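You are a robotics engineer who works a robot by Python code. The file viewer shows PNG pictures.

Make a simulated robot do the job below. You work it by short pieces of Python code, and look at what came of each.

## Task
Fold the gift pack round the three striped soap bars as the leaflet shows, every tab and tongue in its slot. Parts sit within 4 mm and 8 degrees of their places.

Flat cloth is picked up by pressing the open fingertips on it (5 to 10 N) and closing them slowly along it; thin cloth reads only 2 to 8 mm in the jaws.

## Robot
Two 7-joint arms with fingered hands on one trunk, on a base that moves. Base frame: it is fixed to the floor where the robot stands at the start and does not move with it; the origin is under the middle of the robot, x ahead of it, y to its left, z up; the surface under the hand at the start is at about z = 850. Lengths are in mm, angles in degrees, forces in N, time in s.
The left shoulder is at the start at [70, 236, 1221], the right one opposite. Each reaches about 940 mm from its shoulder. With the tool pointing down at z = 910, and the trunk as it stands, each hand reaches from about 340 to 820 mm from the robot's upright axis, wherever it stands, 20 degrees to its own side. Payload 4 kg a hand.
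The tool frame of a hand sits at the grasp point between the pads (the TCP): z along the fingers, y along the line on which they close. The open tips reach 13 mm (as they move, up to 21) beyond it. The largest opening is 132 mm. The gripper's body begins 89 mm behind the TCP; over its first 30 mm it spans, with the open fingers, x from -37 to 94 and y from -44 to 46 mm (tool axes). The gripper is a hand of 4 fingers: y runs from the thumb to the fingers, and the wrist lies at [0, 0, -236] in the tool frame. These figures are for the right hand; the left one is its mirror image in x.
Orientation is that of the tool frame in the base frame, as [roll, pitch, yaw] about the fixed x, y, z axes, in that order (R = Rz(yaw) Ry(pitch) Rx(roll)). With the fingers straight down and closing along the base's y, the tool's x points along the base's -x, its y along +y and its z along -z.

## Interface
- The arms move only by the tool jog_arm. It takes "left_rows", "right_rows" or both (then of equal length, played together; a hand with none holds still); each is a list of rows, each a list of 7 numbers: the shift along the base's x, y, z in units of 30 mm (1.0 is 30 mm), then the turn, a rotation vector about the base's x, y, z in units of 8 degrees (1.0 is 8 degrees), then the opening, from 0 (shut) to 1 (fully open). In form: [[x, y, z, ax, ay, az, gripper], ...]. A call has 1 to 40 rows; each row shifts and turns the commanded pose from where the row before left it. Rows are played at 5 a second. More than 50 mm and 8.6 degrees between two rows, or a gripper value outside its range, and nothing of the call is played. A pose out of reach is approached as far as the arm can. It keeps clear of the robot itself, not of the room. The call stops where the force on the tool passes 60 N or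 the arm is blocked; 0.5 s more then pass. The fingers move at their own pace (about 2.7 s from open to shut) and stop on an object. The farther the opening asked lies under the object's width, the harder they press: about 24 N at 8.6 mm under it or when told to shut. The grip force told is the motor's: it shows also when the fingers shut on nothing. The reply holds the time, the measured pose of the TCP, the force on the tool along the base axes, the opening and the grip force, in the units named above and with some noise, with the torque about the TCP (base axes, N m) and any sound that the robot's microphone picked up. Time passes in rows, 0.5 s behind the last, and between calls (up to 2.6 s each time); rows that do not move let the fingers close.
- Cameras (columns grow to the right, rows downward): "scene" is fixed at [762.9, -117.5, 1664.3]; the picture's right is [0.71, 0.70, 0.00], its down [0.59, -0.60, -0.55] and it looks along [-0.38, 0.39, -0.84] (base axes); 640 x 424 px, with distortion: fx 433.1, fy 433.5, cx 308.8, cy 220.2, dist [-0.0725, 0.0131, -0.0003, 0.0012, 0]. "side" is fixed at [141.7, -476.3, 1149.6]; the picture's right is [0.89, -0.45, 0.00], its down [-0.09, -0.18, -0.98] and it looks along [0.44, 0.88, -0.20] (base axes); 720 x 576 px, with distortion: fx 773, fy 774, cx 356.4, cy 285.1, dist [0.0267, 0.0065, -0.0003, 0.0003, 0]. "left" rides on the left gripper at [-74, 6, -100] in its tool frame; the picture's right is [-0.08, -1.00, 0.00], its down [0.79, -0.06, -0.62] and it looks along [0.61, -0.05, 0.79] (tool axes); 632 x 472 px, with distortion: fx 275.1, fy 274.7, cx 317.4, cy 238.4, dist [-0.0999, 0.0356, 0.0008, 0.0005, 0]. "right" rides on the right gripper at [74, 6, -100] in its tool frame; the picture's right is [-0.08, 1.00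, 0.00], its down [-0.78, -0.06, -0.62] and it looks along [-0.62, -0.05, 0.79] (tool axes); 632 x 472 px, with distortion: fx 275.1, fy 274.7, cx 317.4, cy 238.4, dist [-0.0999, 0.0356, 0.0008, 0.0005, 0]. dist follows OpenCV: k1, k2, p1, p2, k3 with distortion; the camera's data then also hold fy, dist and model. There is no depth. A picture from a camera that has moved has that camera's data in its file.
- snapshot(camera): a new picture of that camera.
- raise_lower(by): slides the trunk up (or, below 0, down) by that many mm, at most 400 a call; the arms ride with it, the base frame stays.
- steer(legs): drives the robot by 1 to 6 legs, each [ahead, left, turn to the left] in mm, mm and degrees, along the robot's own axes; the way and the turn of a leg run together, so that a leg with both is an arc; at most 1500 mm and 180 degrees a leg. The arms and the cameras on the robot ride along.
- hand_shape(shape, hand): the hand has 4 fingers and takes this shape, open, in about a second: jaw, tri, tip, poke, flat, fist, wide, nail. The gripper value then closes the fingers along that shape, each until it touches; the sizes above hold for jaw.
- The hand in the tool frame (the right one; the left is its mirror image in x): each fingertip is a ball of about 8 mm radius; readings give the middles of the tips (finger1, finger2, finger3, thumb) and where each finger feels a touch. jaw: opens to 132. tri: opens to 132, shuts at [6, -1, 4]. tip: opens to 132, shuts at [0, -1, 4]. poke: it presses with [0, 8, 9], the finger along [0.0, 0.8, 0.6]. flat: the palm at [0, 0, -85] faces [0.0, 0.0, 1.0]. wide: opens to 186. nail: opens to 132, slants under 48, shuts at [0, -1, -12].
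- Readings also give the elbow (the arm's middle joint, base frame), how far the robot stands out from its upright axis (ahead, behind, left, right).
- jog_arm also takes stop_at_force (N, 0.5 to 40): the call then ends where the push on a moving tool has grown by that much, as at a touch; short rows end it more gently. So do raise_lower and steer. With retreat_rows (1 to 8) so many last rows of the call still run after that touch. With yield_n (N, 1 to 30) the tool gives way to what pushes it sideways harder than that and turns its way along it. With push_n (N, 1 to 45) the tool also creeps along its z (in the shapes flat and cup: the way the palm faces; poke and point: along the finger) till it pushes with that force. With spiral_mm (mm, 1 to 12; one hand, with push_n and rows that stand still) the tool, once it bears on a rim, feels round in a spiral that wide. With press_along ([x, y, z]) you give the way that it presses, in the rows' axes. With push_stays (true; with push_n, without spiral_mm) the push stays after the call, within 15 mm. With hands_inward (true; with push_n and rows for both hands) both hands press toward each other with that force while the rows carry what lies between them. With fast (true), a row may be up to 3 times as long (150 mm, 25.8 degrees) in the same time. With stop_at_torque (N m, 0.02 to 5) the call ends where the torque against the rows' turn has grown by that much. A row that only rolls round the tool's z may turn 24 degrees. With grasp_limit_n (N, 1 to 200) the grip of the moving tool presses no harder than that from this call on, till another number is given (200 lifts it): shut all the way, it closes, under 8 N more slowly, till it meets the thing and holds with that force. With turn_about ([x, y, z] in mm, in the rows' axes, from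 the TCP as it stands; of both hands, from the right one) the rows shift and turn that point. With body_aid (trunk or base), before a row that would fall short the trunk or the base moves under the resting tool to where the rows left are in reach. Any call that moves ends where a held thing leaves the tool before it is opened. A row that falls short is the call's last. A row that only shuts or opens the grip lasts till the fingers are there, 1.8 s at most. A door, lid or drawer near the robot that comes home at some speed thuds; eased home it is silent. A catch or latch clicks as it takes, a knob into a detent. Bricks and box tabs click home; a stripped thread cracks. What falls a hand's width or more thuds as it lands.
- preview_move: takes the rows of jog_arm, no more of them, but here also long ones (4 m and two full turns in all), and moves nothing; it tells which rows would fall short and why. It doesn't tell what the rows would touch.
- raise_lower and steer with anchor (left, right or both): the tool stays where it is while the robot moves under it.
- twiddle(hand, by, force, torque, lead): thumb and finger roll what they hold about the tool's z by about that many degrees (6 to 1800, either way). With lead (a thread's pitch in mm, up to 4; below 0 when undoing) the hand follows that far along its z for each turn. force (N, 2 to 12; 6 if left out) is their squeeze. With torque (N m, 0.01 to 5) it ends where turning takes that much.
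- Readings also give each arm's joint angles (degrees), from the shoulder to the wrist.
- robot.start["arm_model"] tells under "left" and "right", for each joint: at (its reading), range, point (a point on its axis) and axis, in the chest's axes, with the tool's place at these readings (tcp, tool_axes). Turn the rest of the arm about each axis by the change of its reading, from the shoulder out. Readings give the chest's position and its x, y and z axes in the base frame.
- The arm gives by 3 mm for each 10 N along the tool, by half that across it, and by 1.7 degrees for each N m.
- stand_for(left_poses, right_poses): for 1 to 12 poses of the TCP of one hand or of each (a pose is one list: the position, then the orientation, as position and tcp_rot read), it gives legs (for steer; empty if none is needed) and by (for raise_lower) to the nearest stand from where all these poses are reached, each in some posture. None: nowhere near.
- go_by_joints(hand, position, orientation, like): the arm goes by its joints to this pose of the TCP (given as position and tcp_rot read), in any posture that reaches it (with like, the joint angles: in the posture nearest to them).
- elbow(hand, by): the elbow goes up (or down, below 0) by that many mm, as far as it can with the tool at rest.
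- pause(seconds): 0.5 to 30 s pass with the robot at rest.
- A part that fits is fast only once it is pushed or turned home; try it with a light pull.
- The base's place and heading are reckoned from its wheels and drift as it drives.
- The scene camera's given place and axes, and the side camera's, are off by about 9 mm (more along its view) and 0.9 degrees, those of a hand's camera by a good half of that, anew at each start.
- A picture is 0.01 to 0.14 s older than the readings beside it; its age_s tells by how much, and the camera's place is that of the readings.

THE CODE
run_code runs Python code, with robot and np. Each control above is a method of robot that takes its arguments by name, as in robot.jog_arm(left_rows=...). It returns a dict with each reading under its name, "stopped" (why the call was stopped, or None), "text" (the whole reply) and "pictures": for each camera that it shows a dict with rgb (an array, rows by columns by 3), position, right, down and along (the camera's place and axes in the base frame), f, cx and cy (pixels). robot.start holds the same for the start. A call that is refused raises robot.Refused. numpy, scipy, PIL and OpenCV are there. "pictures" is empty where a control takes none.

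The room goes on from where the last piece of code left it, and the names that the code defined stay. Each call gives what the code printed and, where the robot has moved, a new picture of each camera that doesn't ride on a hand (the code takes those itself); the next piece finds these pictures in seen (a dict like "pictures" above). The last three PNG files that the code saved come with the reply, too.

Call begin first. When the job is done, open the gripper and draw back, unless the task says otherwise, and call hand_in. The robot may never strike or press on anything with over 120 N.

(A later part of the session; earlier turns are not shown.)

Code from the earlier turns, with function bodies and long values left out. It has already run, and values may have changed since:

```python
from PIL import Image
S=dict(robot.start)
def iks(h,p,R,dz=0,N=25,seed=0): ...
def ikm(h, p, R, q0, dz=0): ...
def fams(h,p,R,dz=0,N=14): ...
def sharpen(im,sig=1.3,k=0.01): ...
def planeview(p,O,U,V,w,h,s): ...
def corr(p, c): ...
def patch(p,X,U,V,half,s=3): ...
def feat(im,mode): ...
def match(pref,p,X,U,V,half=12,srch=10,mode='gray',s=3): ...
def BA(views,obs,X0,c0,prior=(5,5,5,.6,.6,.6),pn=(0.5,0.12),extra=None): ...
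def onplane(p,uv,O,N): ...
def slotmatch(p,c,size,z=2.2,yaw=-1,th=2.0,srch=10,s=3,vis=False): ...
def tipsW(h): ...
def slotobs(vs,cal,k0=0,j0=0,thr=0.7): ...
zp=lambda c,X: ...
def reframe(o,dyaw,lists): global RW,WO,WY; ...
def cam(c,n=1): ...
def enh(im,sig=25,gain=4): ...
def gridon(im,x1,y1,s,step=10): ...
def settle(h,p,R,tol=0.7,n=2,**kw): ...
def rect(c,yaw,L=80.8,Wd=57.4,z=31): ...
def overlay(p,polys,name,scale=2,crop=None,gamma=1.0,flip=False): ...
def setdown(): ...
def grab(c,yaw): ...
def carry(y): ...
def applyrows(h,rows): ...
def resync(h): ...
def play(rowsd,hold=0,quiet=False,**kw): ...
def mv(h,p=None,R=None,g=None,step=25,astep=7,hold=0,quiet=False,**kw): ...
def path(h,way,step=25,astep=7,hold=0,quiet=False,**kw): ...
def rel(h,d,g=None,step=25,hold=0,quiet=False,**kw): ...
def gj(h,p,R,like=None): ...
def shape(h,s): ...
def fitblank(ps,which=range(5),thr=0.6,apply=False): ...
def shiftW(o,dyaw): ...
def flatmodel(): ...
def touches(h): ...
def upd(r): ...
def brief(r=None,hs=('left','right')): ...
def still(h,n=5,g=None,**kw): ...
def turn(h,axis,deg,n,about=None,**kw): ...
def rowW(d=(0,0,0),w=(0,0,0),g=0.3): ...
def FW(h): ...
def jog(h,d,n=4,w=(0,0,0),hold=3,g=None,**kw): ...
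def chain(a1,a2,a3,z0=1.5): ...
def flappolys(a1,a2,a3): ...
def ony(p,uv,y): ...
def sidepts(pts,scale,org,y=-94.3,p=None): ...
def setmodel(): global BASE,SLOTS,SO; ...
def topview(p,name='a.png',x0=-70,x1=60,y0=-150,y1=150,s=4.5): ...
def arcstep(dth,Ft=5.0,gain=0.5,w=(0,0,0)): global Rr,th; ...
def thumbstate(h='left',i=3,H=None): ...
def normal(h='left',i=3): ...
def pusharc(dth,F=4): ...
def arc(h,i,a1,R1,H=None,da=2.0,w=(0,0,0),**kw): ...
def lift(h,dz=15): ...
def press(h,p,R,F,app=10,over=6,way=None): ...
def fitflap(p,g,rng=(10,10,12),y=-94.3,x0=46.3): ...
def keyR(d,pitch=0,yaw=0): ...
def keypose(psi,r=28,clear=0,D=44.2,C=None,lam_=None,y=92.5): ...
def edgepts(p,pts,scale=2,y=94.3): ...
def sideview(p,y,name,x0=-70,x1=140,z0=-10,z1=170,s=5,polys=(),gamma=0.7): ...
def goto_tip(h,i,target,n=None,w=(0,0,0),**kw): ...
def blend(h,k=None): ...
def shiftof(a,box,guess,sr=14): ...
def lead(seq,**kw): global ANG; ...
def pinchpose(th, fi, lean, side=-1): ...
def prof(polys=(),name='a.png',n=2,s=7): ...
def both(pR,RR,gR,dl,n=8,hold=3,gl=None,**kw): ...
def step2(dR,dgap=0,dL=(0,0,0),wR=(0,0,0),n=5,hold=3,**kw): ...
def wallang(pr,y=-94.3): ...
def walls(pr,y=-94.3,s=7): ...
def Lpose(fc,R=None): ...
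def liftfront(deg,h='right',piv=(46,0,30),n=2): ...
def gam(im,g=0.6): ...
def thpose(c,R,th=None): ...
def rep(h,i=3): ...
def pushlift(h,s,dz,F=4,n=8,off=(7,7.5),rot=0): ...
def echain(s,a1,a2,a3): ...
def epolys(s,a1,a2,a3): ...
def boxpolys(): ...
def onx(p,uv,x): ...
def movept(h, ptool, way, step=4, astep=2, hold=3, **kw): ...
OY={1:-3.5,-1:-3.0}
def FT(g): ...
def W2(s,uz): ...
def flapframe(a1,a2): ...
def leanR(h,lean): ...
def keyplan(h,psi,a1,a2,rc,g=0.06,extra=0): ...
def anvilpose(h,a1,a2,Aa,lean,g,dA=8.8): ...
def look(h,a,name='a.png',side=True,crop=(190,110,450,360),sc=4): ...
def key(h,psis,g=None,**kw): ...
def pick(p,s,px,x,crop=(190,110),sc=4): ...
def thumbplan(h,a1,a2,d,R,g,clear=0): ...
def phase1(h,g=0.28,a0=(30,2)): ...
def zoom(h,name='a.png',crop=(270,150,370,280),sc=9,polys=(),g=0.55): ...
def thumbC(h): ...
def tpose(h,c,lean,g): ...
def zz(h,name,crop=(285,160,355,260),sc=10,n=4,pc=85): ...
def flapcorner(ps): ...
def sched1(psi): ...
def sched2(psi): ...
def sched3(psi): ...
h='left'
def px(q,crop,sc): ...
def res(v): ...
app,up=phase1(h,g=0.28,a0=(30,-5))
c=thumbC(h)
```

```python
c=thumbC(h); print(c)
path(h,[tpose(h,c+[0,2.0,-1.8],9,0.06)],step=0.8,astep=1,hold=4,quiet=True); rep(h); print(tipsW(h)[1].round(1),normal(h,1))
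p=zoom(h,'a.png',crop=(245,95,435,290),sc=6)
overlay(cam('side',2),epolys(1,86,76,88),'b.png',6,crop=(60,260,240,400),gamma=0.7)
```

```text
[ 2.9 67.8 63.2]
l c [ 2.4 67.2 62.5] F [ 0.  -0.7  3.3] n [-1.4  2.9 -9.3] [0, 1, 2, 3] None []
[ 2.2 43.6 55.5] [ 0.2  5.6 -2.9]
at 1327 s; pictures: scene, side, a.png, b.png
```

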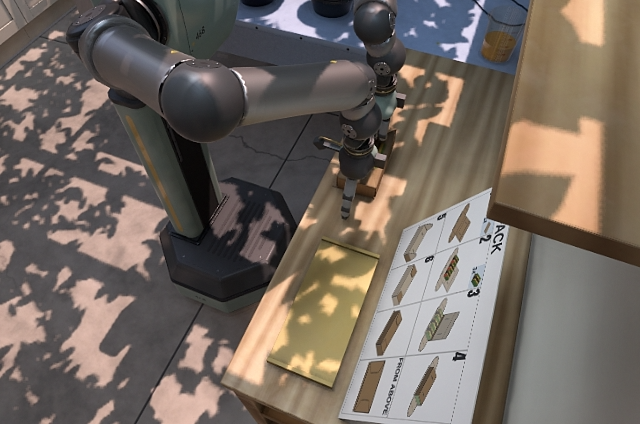

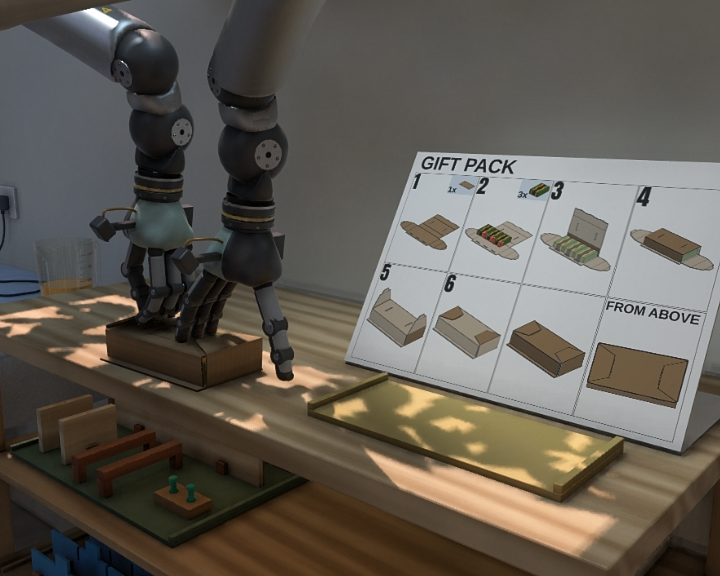

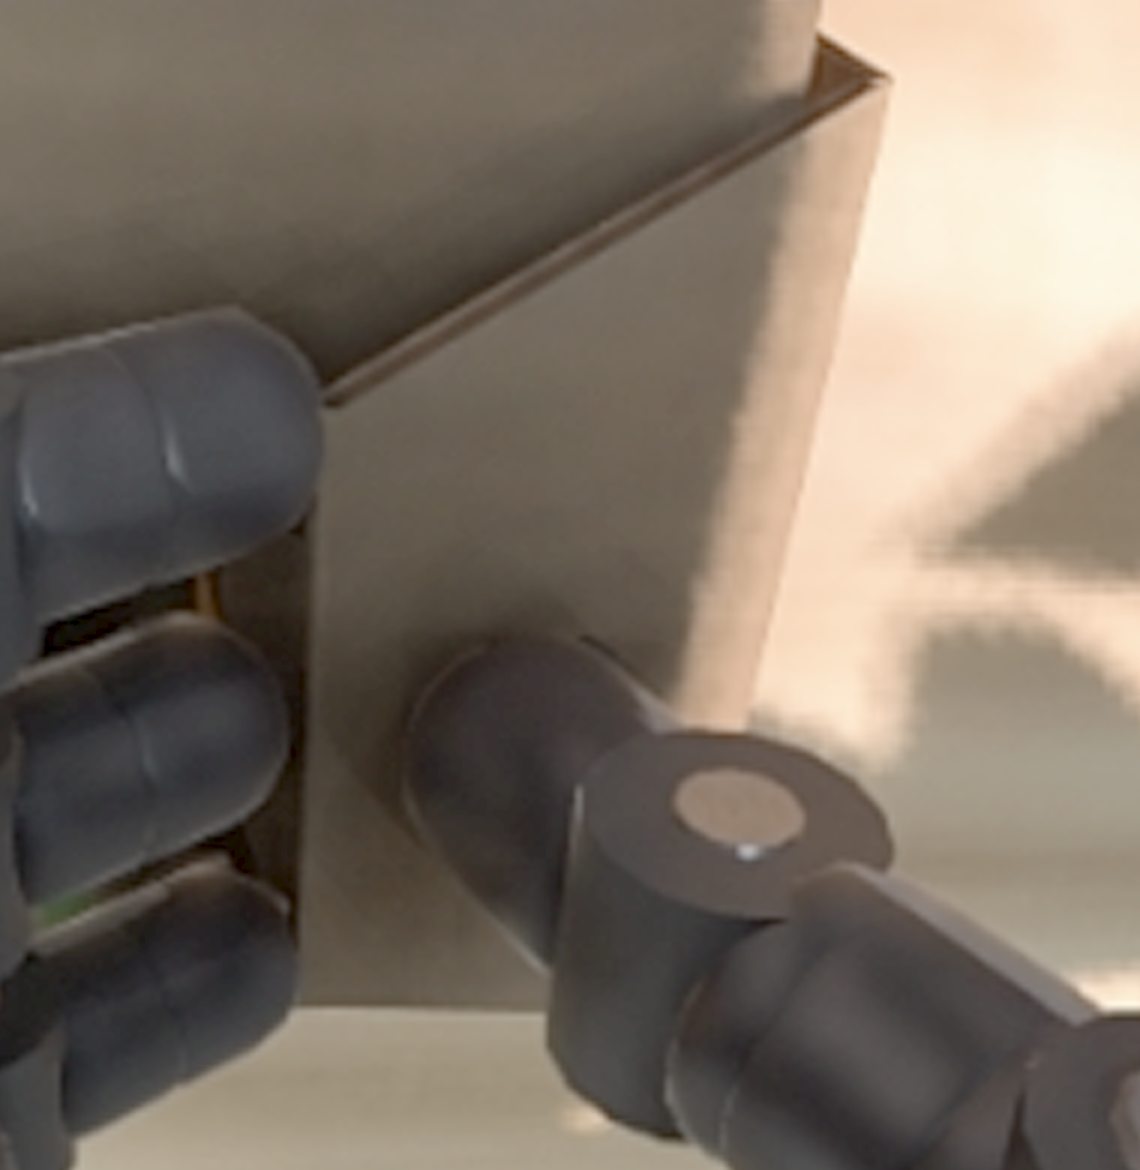

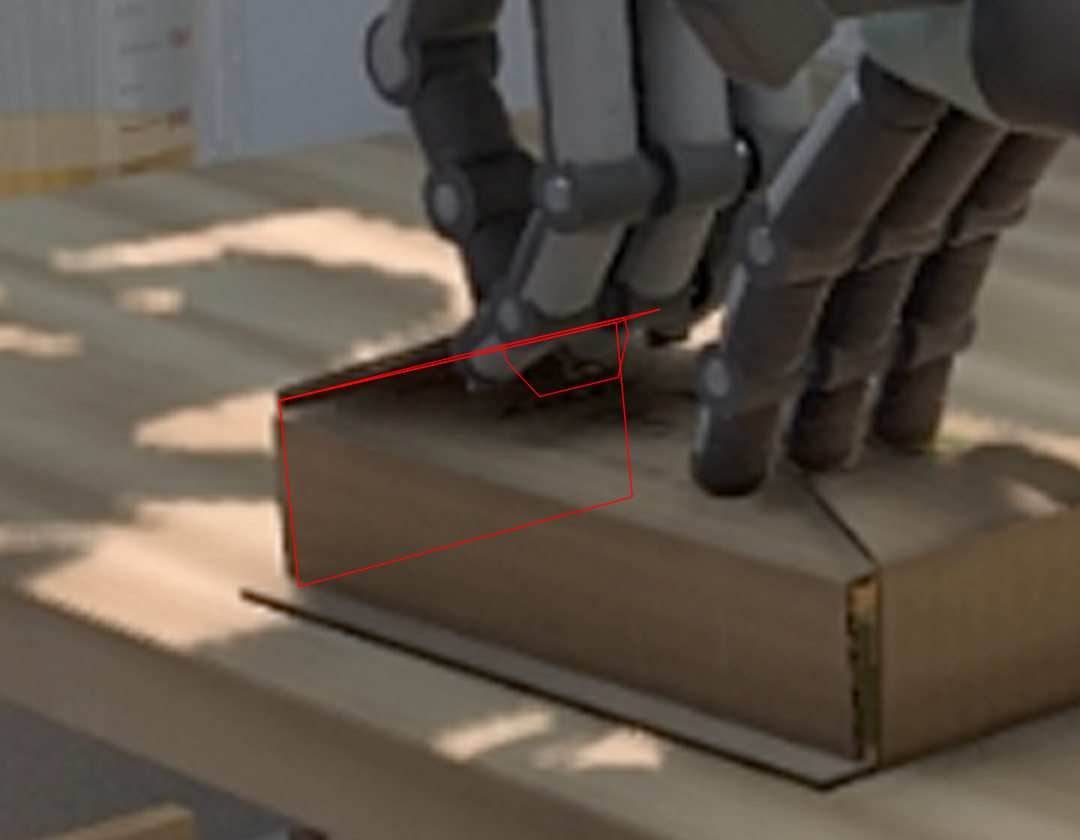

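```python
print(S['left_finger_gap'],S['left_gripper_force'],S['left_fingertips'])
c=thumbC(h); print(c)
path(h,[tpose(h,c+[0,0.2,-2.0],7,0.06)],step=0.7,astep=1,hold=4,quiet=True); rep(h); print(tipsW(h)[1].round(1),normal(h,1),S['left_finger_gap'],S['left_gripper_force'])
p=zoom(h,'a.png',crop=(245,95,435,290),sc=6)
```

```text
9.6 4.3 [[-22.9, 10.6, 5.3], [-0.1, 11.6, 5.8], [23.1, 10.4, 4.5], [0.1, -12.8, 2.7]]
[ 2.9 69.8 61.4]
l c [ 2.7 68.1 60.9] F [-0.5 -0.9  5.1] n [ -2.    2.4 -11. ] [0, 1, 2, 3] None []
[ 2.6 44.1 53.8] [-0.2  5.8 -1.4] 9.9 4.9
at 1328 s; pictures: scene, side, a.png
```

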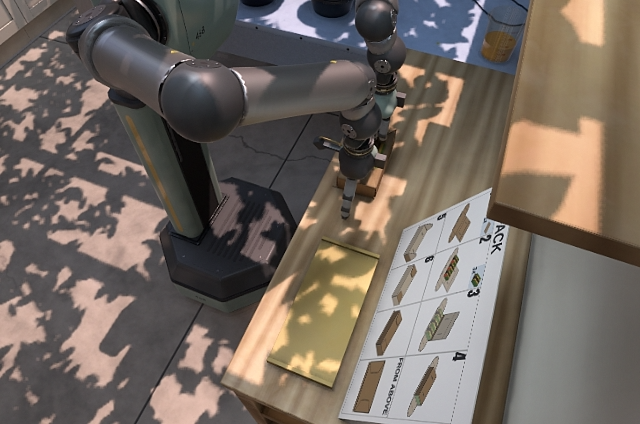

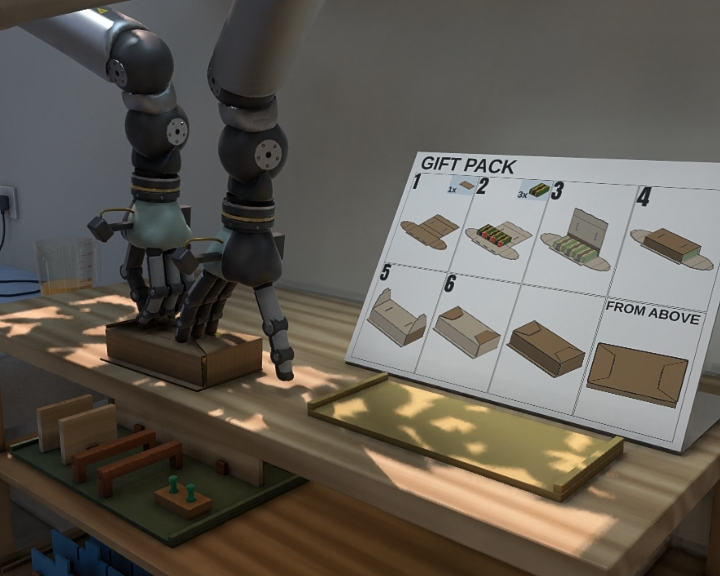

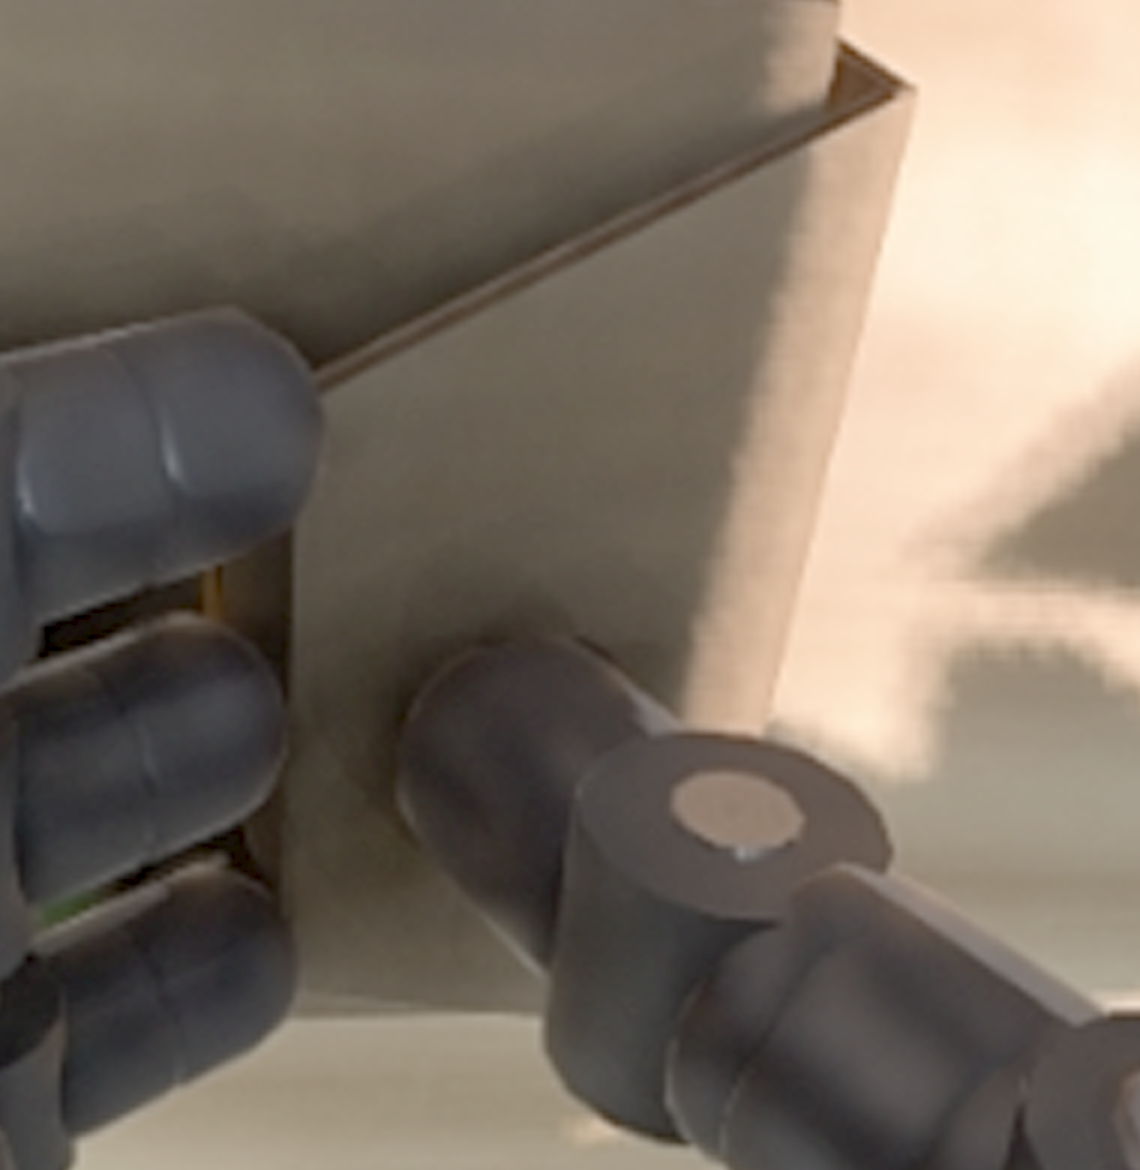

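```python
ps=cam('side',4); ims=[]
for a in ((86,77,88),(86,82,88)):
    overlay(ps,epolys(1,*a)[:2],'t.png',10,crop=(98,300,178,350),gamma=0.5); ims.append(np.array(Image.open('t.png')))
Image.fromarray(np.vstack(ims)).save('a.png')
p=cam(h,3)
for nm,a in (('b.png',(86,77,88)),('c.png',(86,82,88))): overlay(p,epolys(1,*a),nm,5,crop=(245,95,435,290),gamma=0.6)
print(touches(h))
```

```text
[[-19.9, 52.0, 53.0], [2.4, 49.9, 52.4], [25.4, 51.3, 53.4], [0.8, 70.5, 49.9]]
at 1328 s; pictures: a.png, b.png, c.png
```

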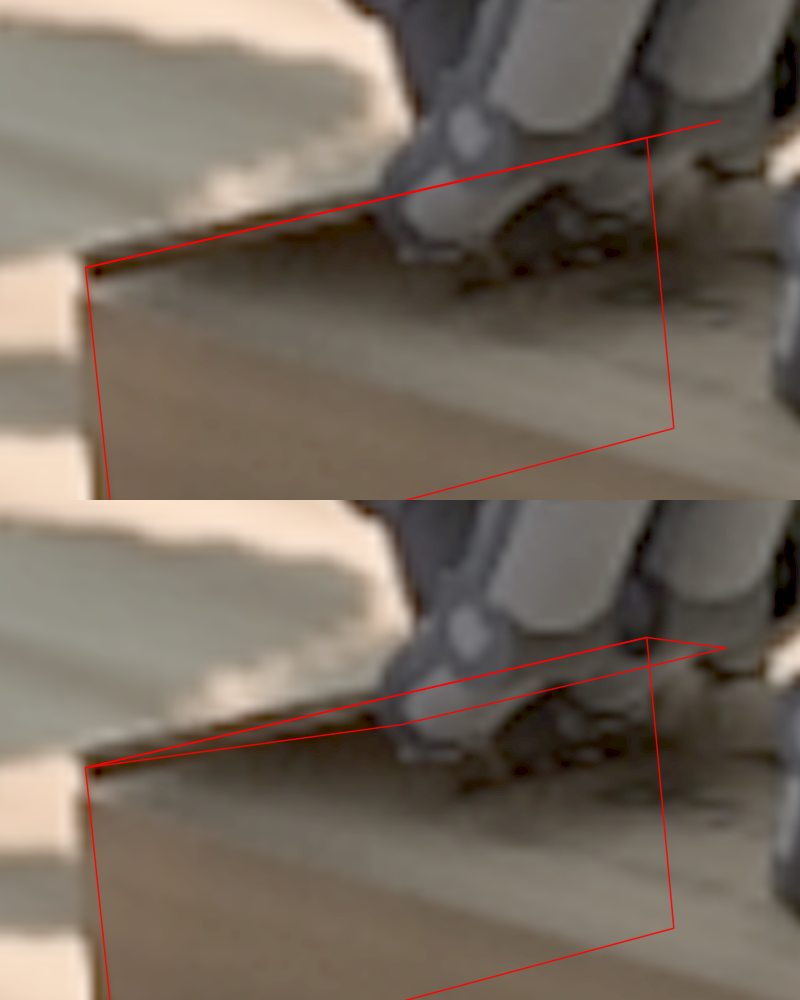

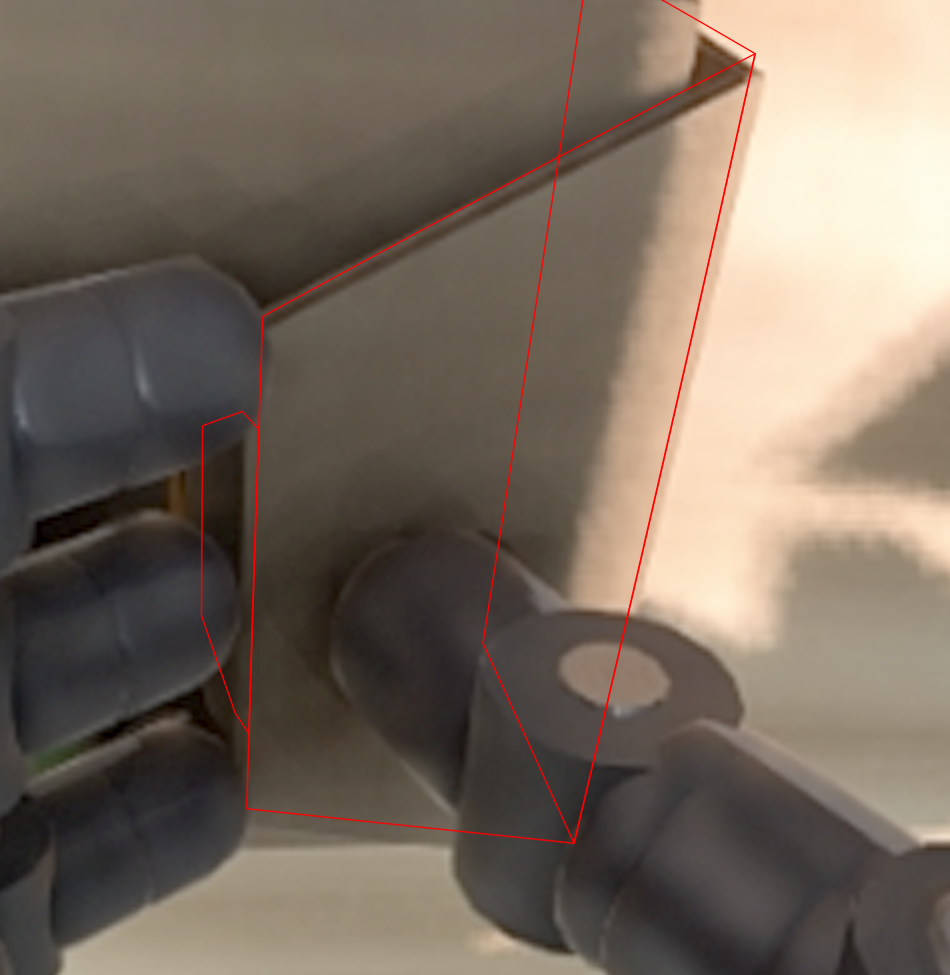

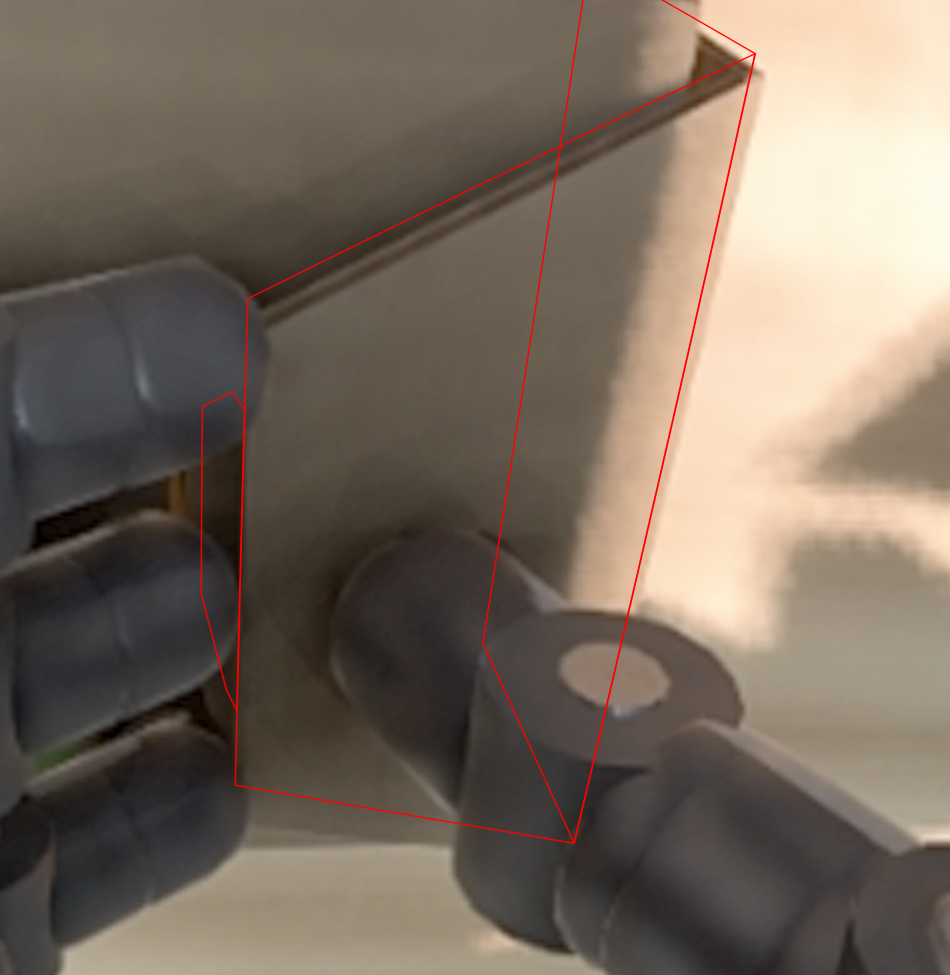

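```python
c=thumbC(h); print(c)
path(h,[tpose(h,c+[0,-0.7,-2.0],4,0.06)],step=0.7,astep=1,hold=4,quiet=True); rep(h); print(tipsW(h)[1].round(1),normal(h,1),S['left_finger_gap'],S['left_gripper_force'])
p=zoom(h,'a.png',crop=(245,95,435,290),sc=6)
ps=cam('side',4); ims=[]
for a in ((86,77,88),(86,82,88)):
    overlay(ps,epolys(1,*a)[:2],'t.png',10,crop=(98,300,178,350),gamma=0.5); ims.append(np.array(Image.open('t.png')))
Image.fromarray(np.vstack(ims)).save('b.png')
```

```text
[ 2.9 70.  59.4]
l c [ 3.4 69.  58.4] F [-1.1 -0.2  3.9] n [ -1.9   2.2 -10.5] [0, 1, 2, 3] None []
[ 3.7 45.2 53.4] [-0.1  4.6 -3.9] 9.8 5.7
at 1330 s; pictures: scene, side, a.png, t.png, b.png
```

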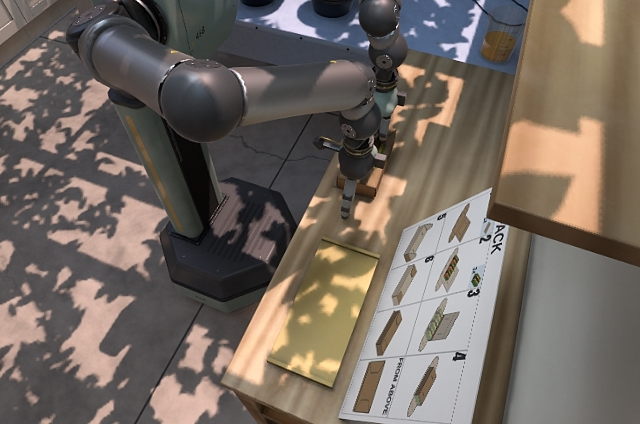

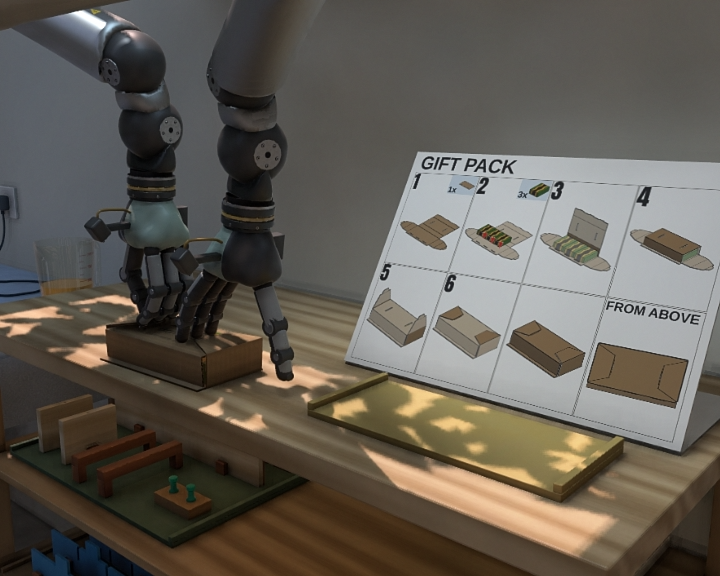

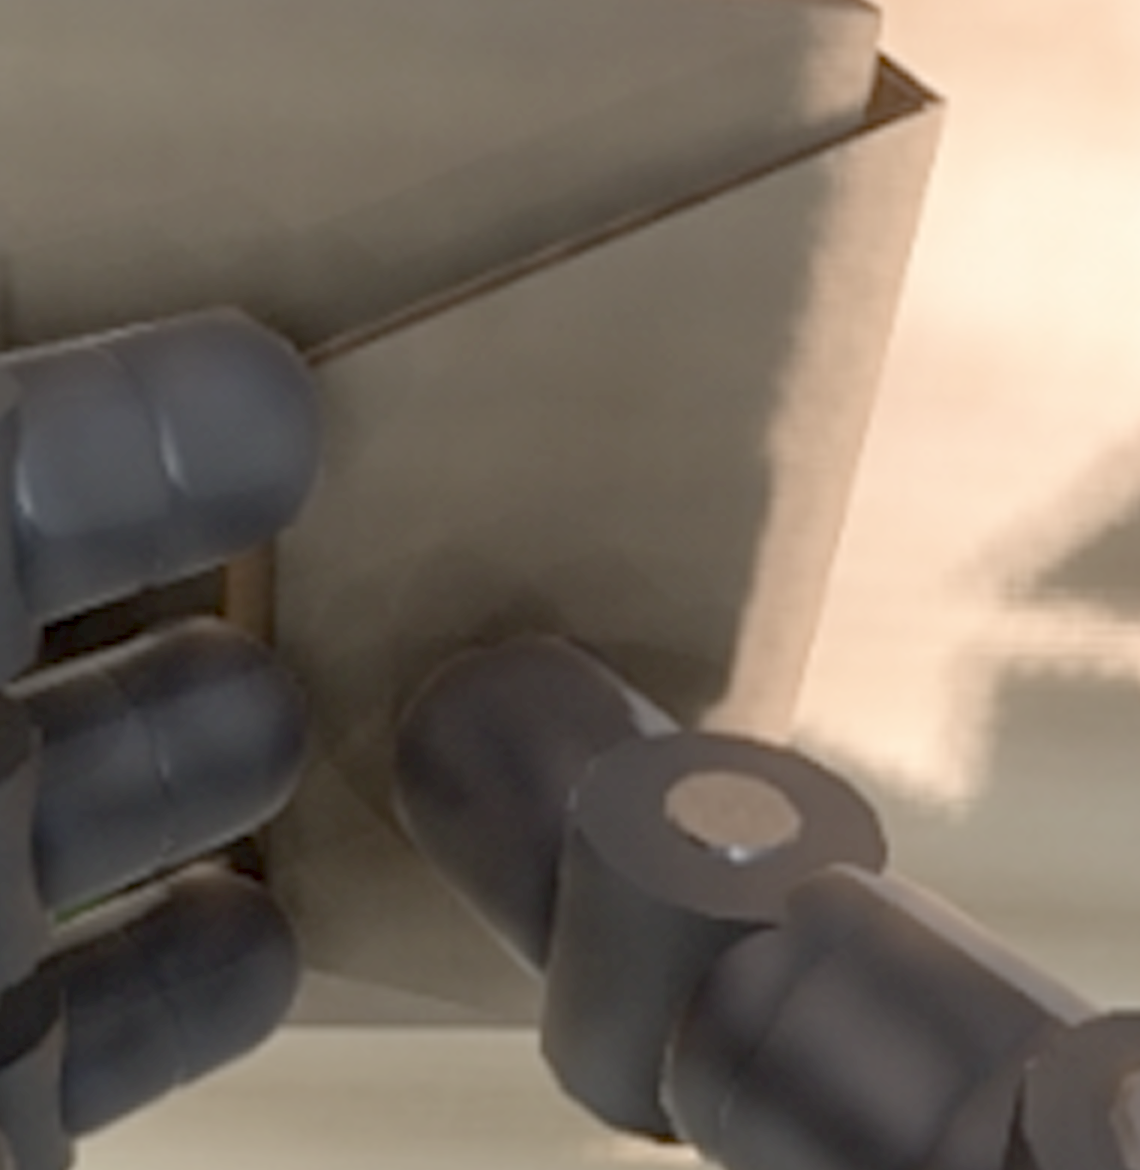

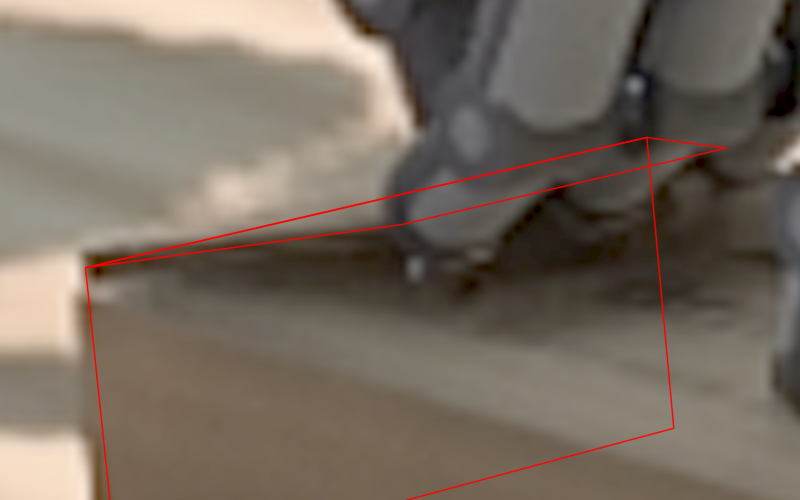

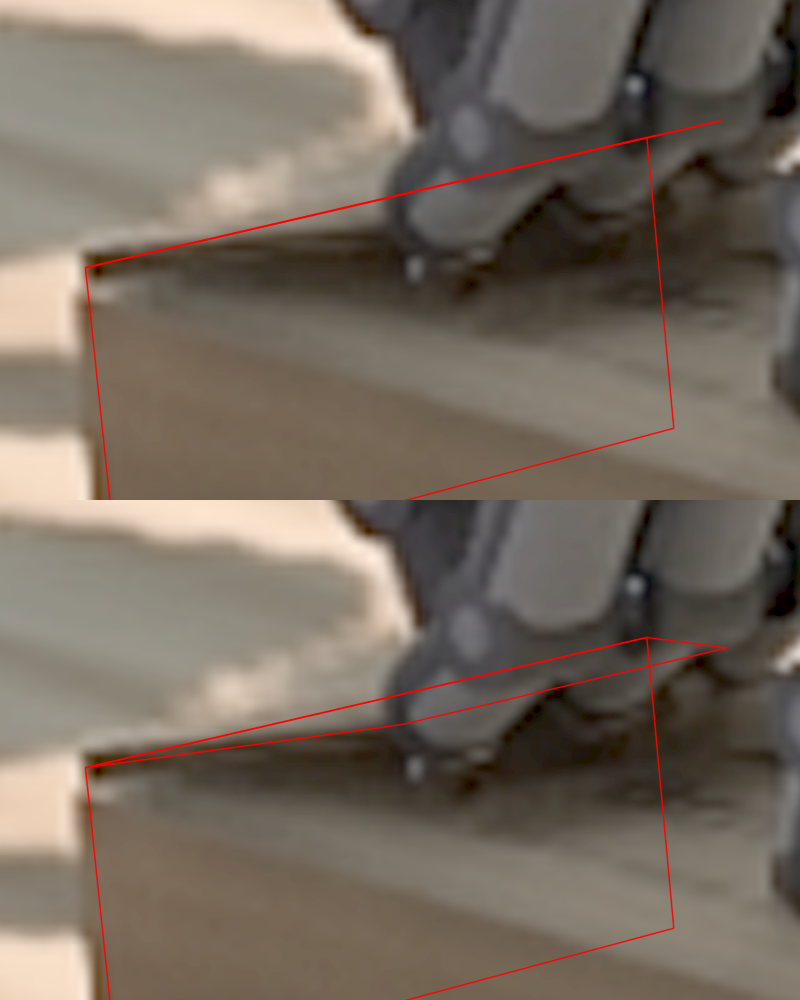

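```python
c=thumbC(h); print(c)
for l,g,dy,dz in ((1,0.12,-3.5,0.3),(-2,0.17,-6.5,0.8),(-4,0.22,-9.5,1.3)):
    path(h,[tpose(h,c+[0,dy,dz],l,g)],step=2.2,astep=1.2,hold=2,quiet=True); rep(h); print(S['left_finger_gap'],S['left_gripper_force'])
p=zoom(h,'a.png',crop=(245,95,455,290),sc=5)
overlay(cam('side',4),epolys(1,90,82,88)[:2],'b.png',10,crop=(98,300,178,350),gamma=0.5)
```

```text
[ 2.9 69.3 57.4]
l c [ 4.2 66.1 56.5] F [ 0.  -0.6  3.1] n [ -2.6   1.8 -11.1] [3] None []
17.2 0.1
l c [ 3.2 65.5 56.9] F [0.4 0.5 1.9] n [ -1.    1.8 -10.8] [3] None []
21.9 0.1
l c [ 2.7 61.1 58.7] F [-0.7  0.6  1.7] n [ -1.2   2.4 -11.9] [3] None []
29.8 0.0
at 1334 s; pictures: scene, side, a.png, b.png
```

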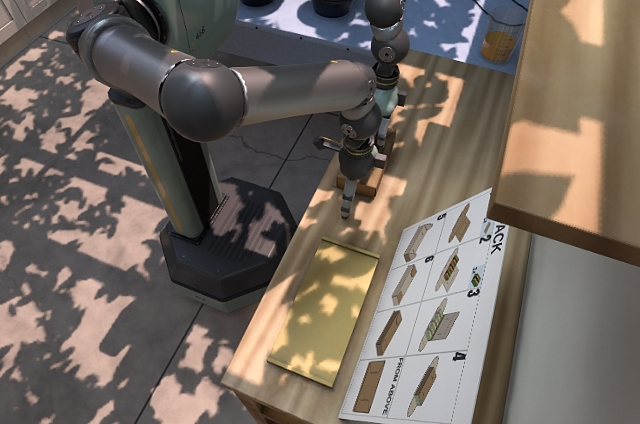

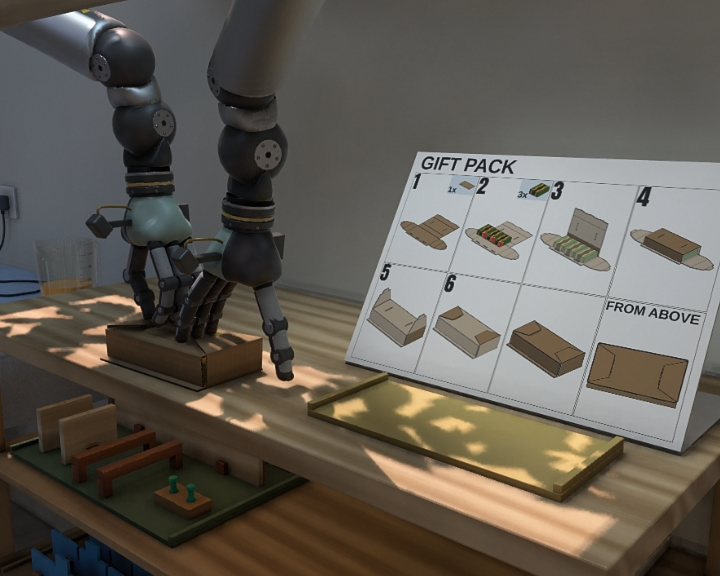

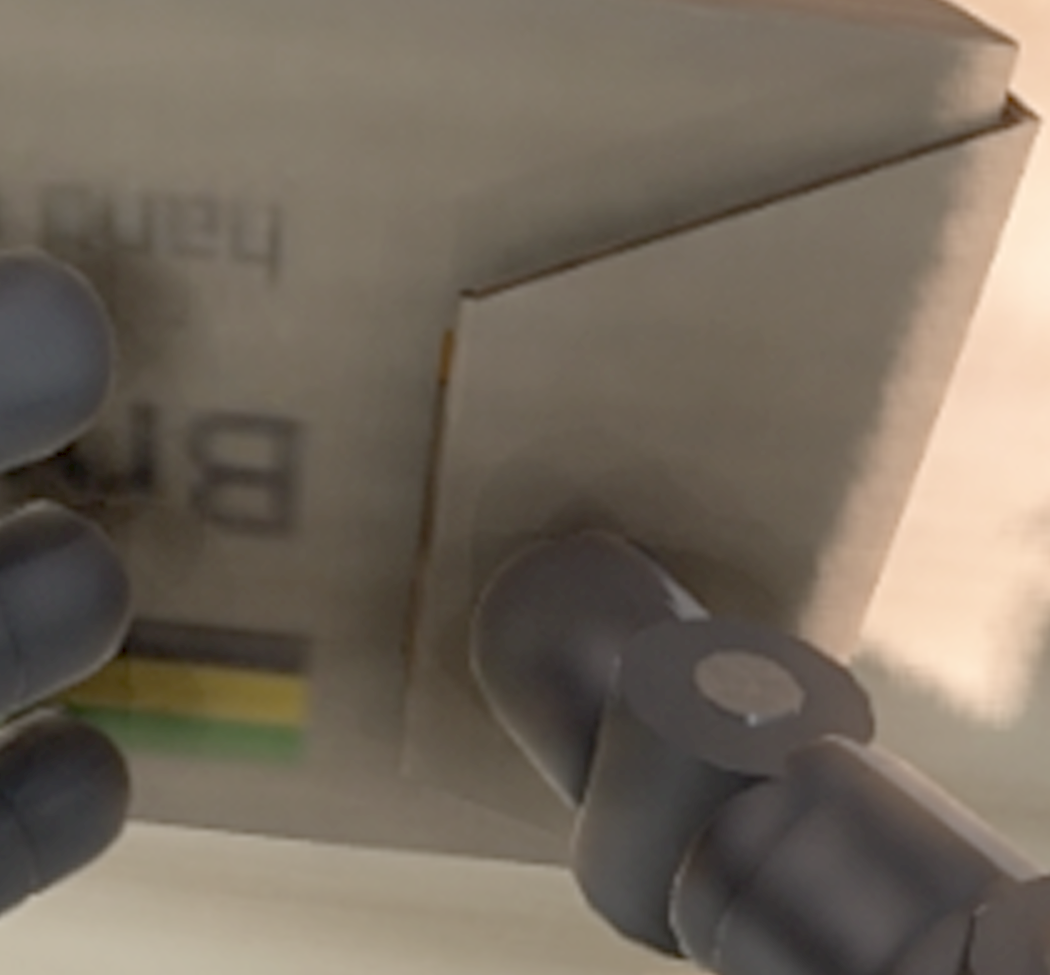

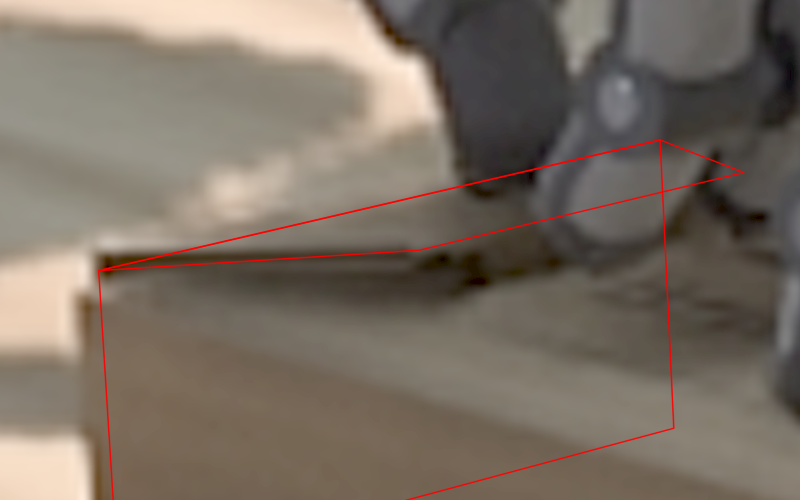

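```python
c=thumbC(h); print(c)
path(h,[tpose(h,c+[0,-3.5,0.7],-7,0.22)],step=1.2,astep=1,hold=2,quiet=True); rep(h)
jog(h,(0,-0.8,-6.5),n=1,hold=6,quiet=True); rep(h); print(S['_last']['text'][-300:])
resync(h)
still(h,10,push_n=10,press_along=[0,0,-1]); rep(h)
overlay(cam('side',4),epolys(1,90,90,88)[:2],'a.png',10,crop=(98,300,178,350),gamma=0.5)
```

```text
[ 3.  59.9 58.7]
l c [ 2.6 57.3 59.9] F [-0.2  0.9  1.1] n [  0.8  -0.2 -12.5] [3] None []
l c [ 3.3 56.  55.1] F [-0.6  1.5  6.1] n [ -0.5   0.8 -12.7] [3] None ['heard: click']
tool's z of: [270.0, -90.0]
trunk travel left (down, up): [-703.0, 237.0]
robot x, y, heading: [-108.1, 283.1, 22.4]
stands out: [566.0, 288.0, 370.0, 466.0]
chest position: [-104.9, 284.7, 1224.4]
chest axes: [[0.9259, 0.3777, -0.0022], [-0.3777, 0.9259, 0.0003], [0.0022, 0.0005, 1.0]]
heard: click
L [ 3.4 32.  60.2] z [  0 -11 -99] y [  0 -99  11] meanF [-1.9  1.2  9.9] gap 27.9 gf 0.1 q [ 110   15 -118  100  -57   16   87]
    touch tool [None, None, None, [-0.6, -26.9, 15.4]] W [None, None, None, [2.7, 57.0, 41.8]]
l c [ 3.  55.5 54.8] F [-1.9  1.2  9.9] n [ -0.3   1.4 -12.9] [3] None []
at 1340 s; pictures: scene, side, a.png
```

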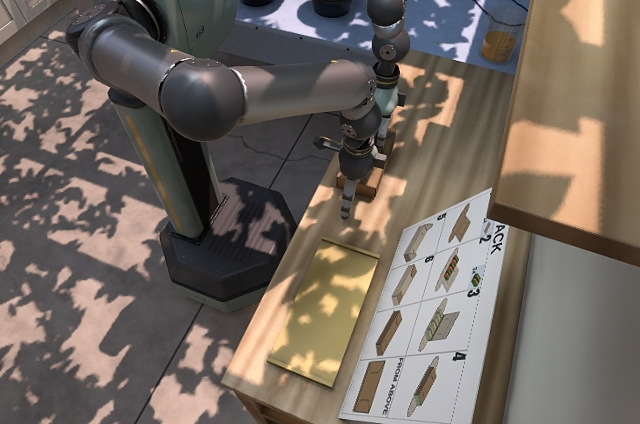

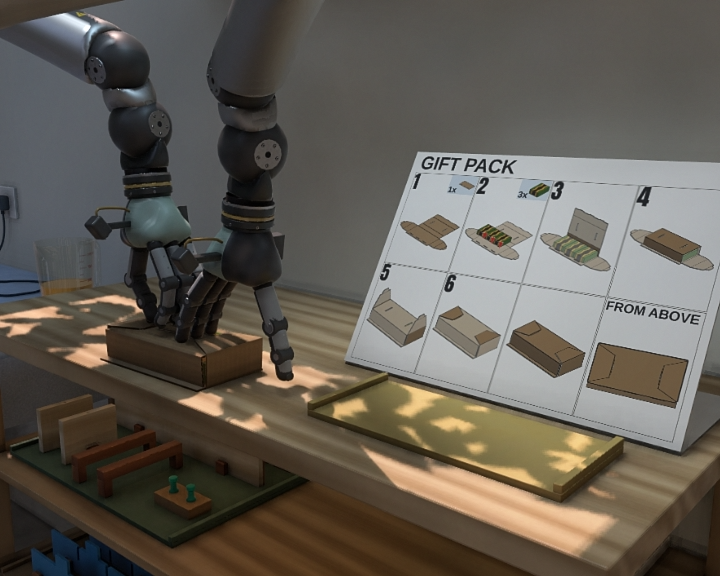

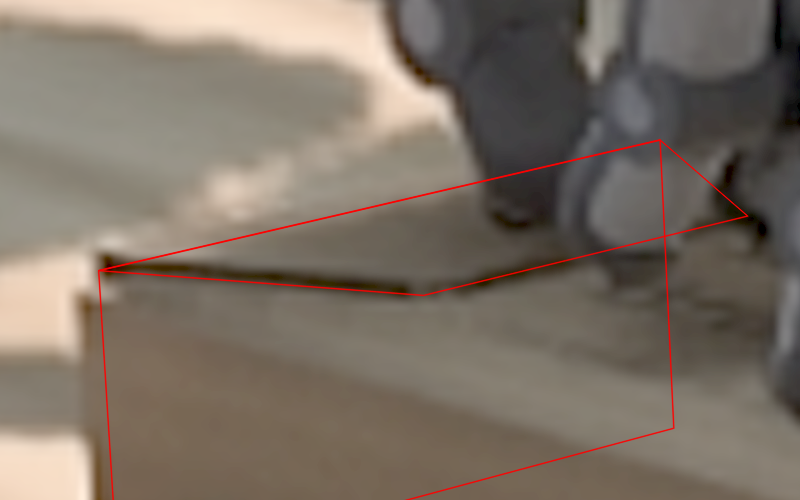

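```python
upd(robot.jog_arm(left_rows=[rowW((0,0,1.5),g=0.22)]*7+[rowW((0,0,6),g=0.22)]*3+[rowW(g=0.22)]*3)); resync(h); rep(h)
overlay(cam('side',4),epolys(1,90,90,88)[:2],'a.png',10,crop=(98,300,178,350),gamma=0.5)
p=zoom(h,'b.png',crop=(245,70,465,270),sc=5)
resync('right'); upd(robot.jog_arm(right_rows=[rowW((0,0,2.5),g=1.0)]*6+[rowW((0,0,8),g=1.0)]*5+[rowW(g=1.0)]*3)); resync('right'); brief(S['_last'])
overlay(cam('side',4),[],'c.png',7,crop=(90,300,275,400),gamma=0.6)
```

```text
l c [ 3.7 55.4 79.1] F [-0.3  0.  -0.2] n None [] None []
L [ 3.1 30.8 84. ] z [  0 -12 -99] y [  0 -99  12] meanF [-0.   0.1 -0.1] gap 29.0 gf 0.0 q [ 113   16 -117  100  -59   18   88]
R [  -1.4 -112.9   87.9] z [  0  10 -99] y [ 0 99 10] meanF [ 0.1  0.2 -0. ] gap 131.9 gf 0.1 q [ 114   30 -118  106  -63   17   74]
at 1346 s; pictures: scene, side, a.png, b.png, c.png
```

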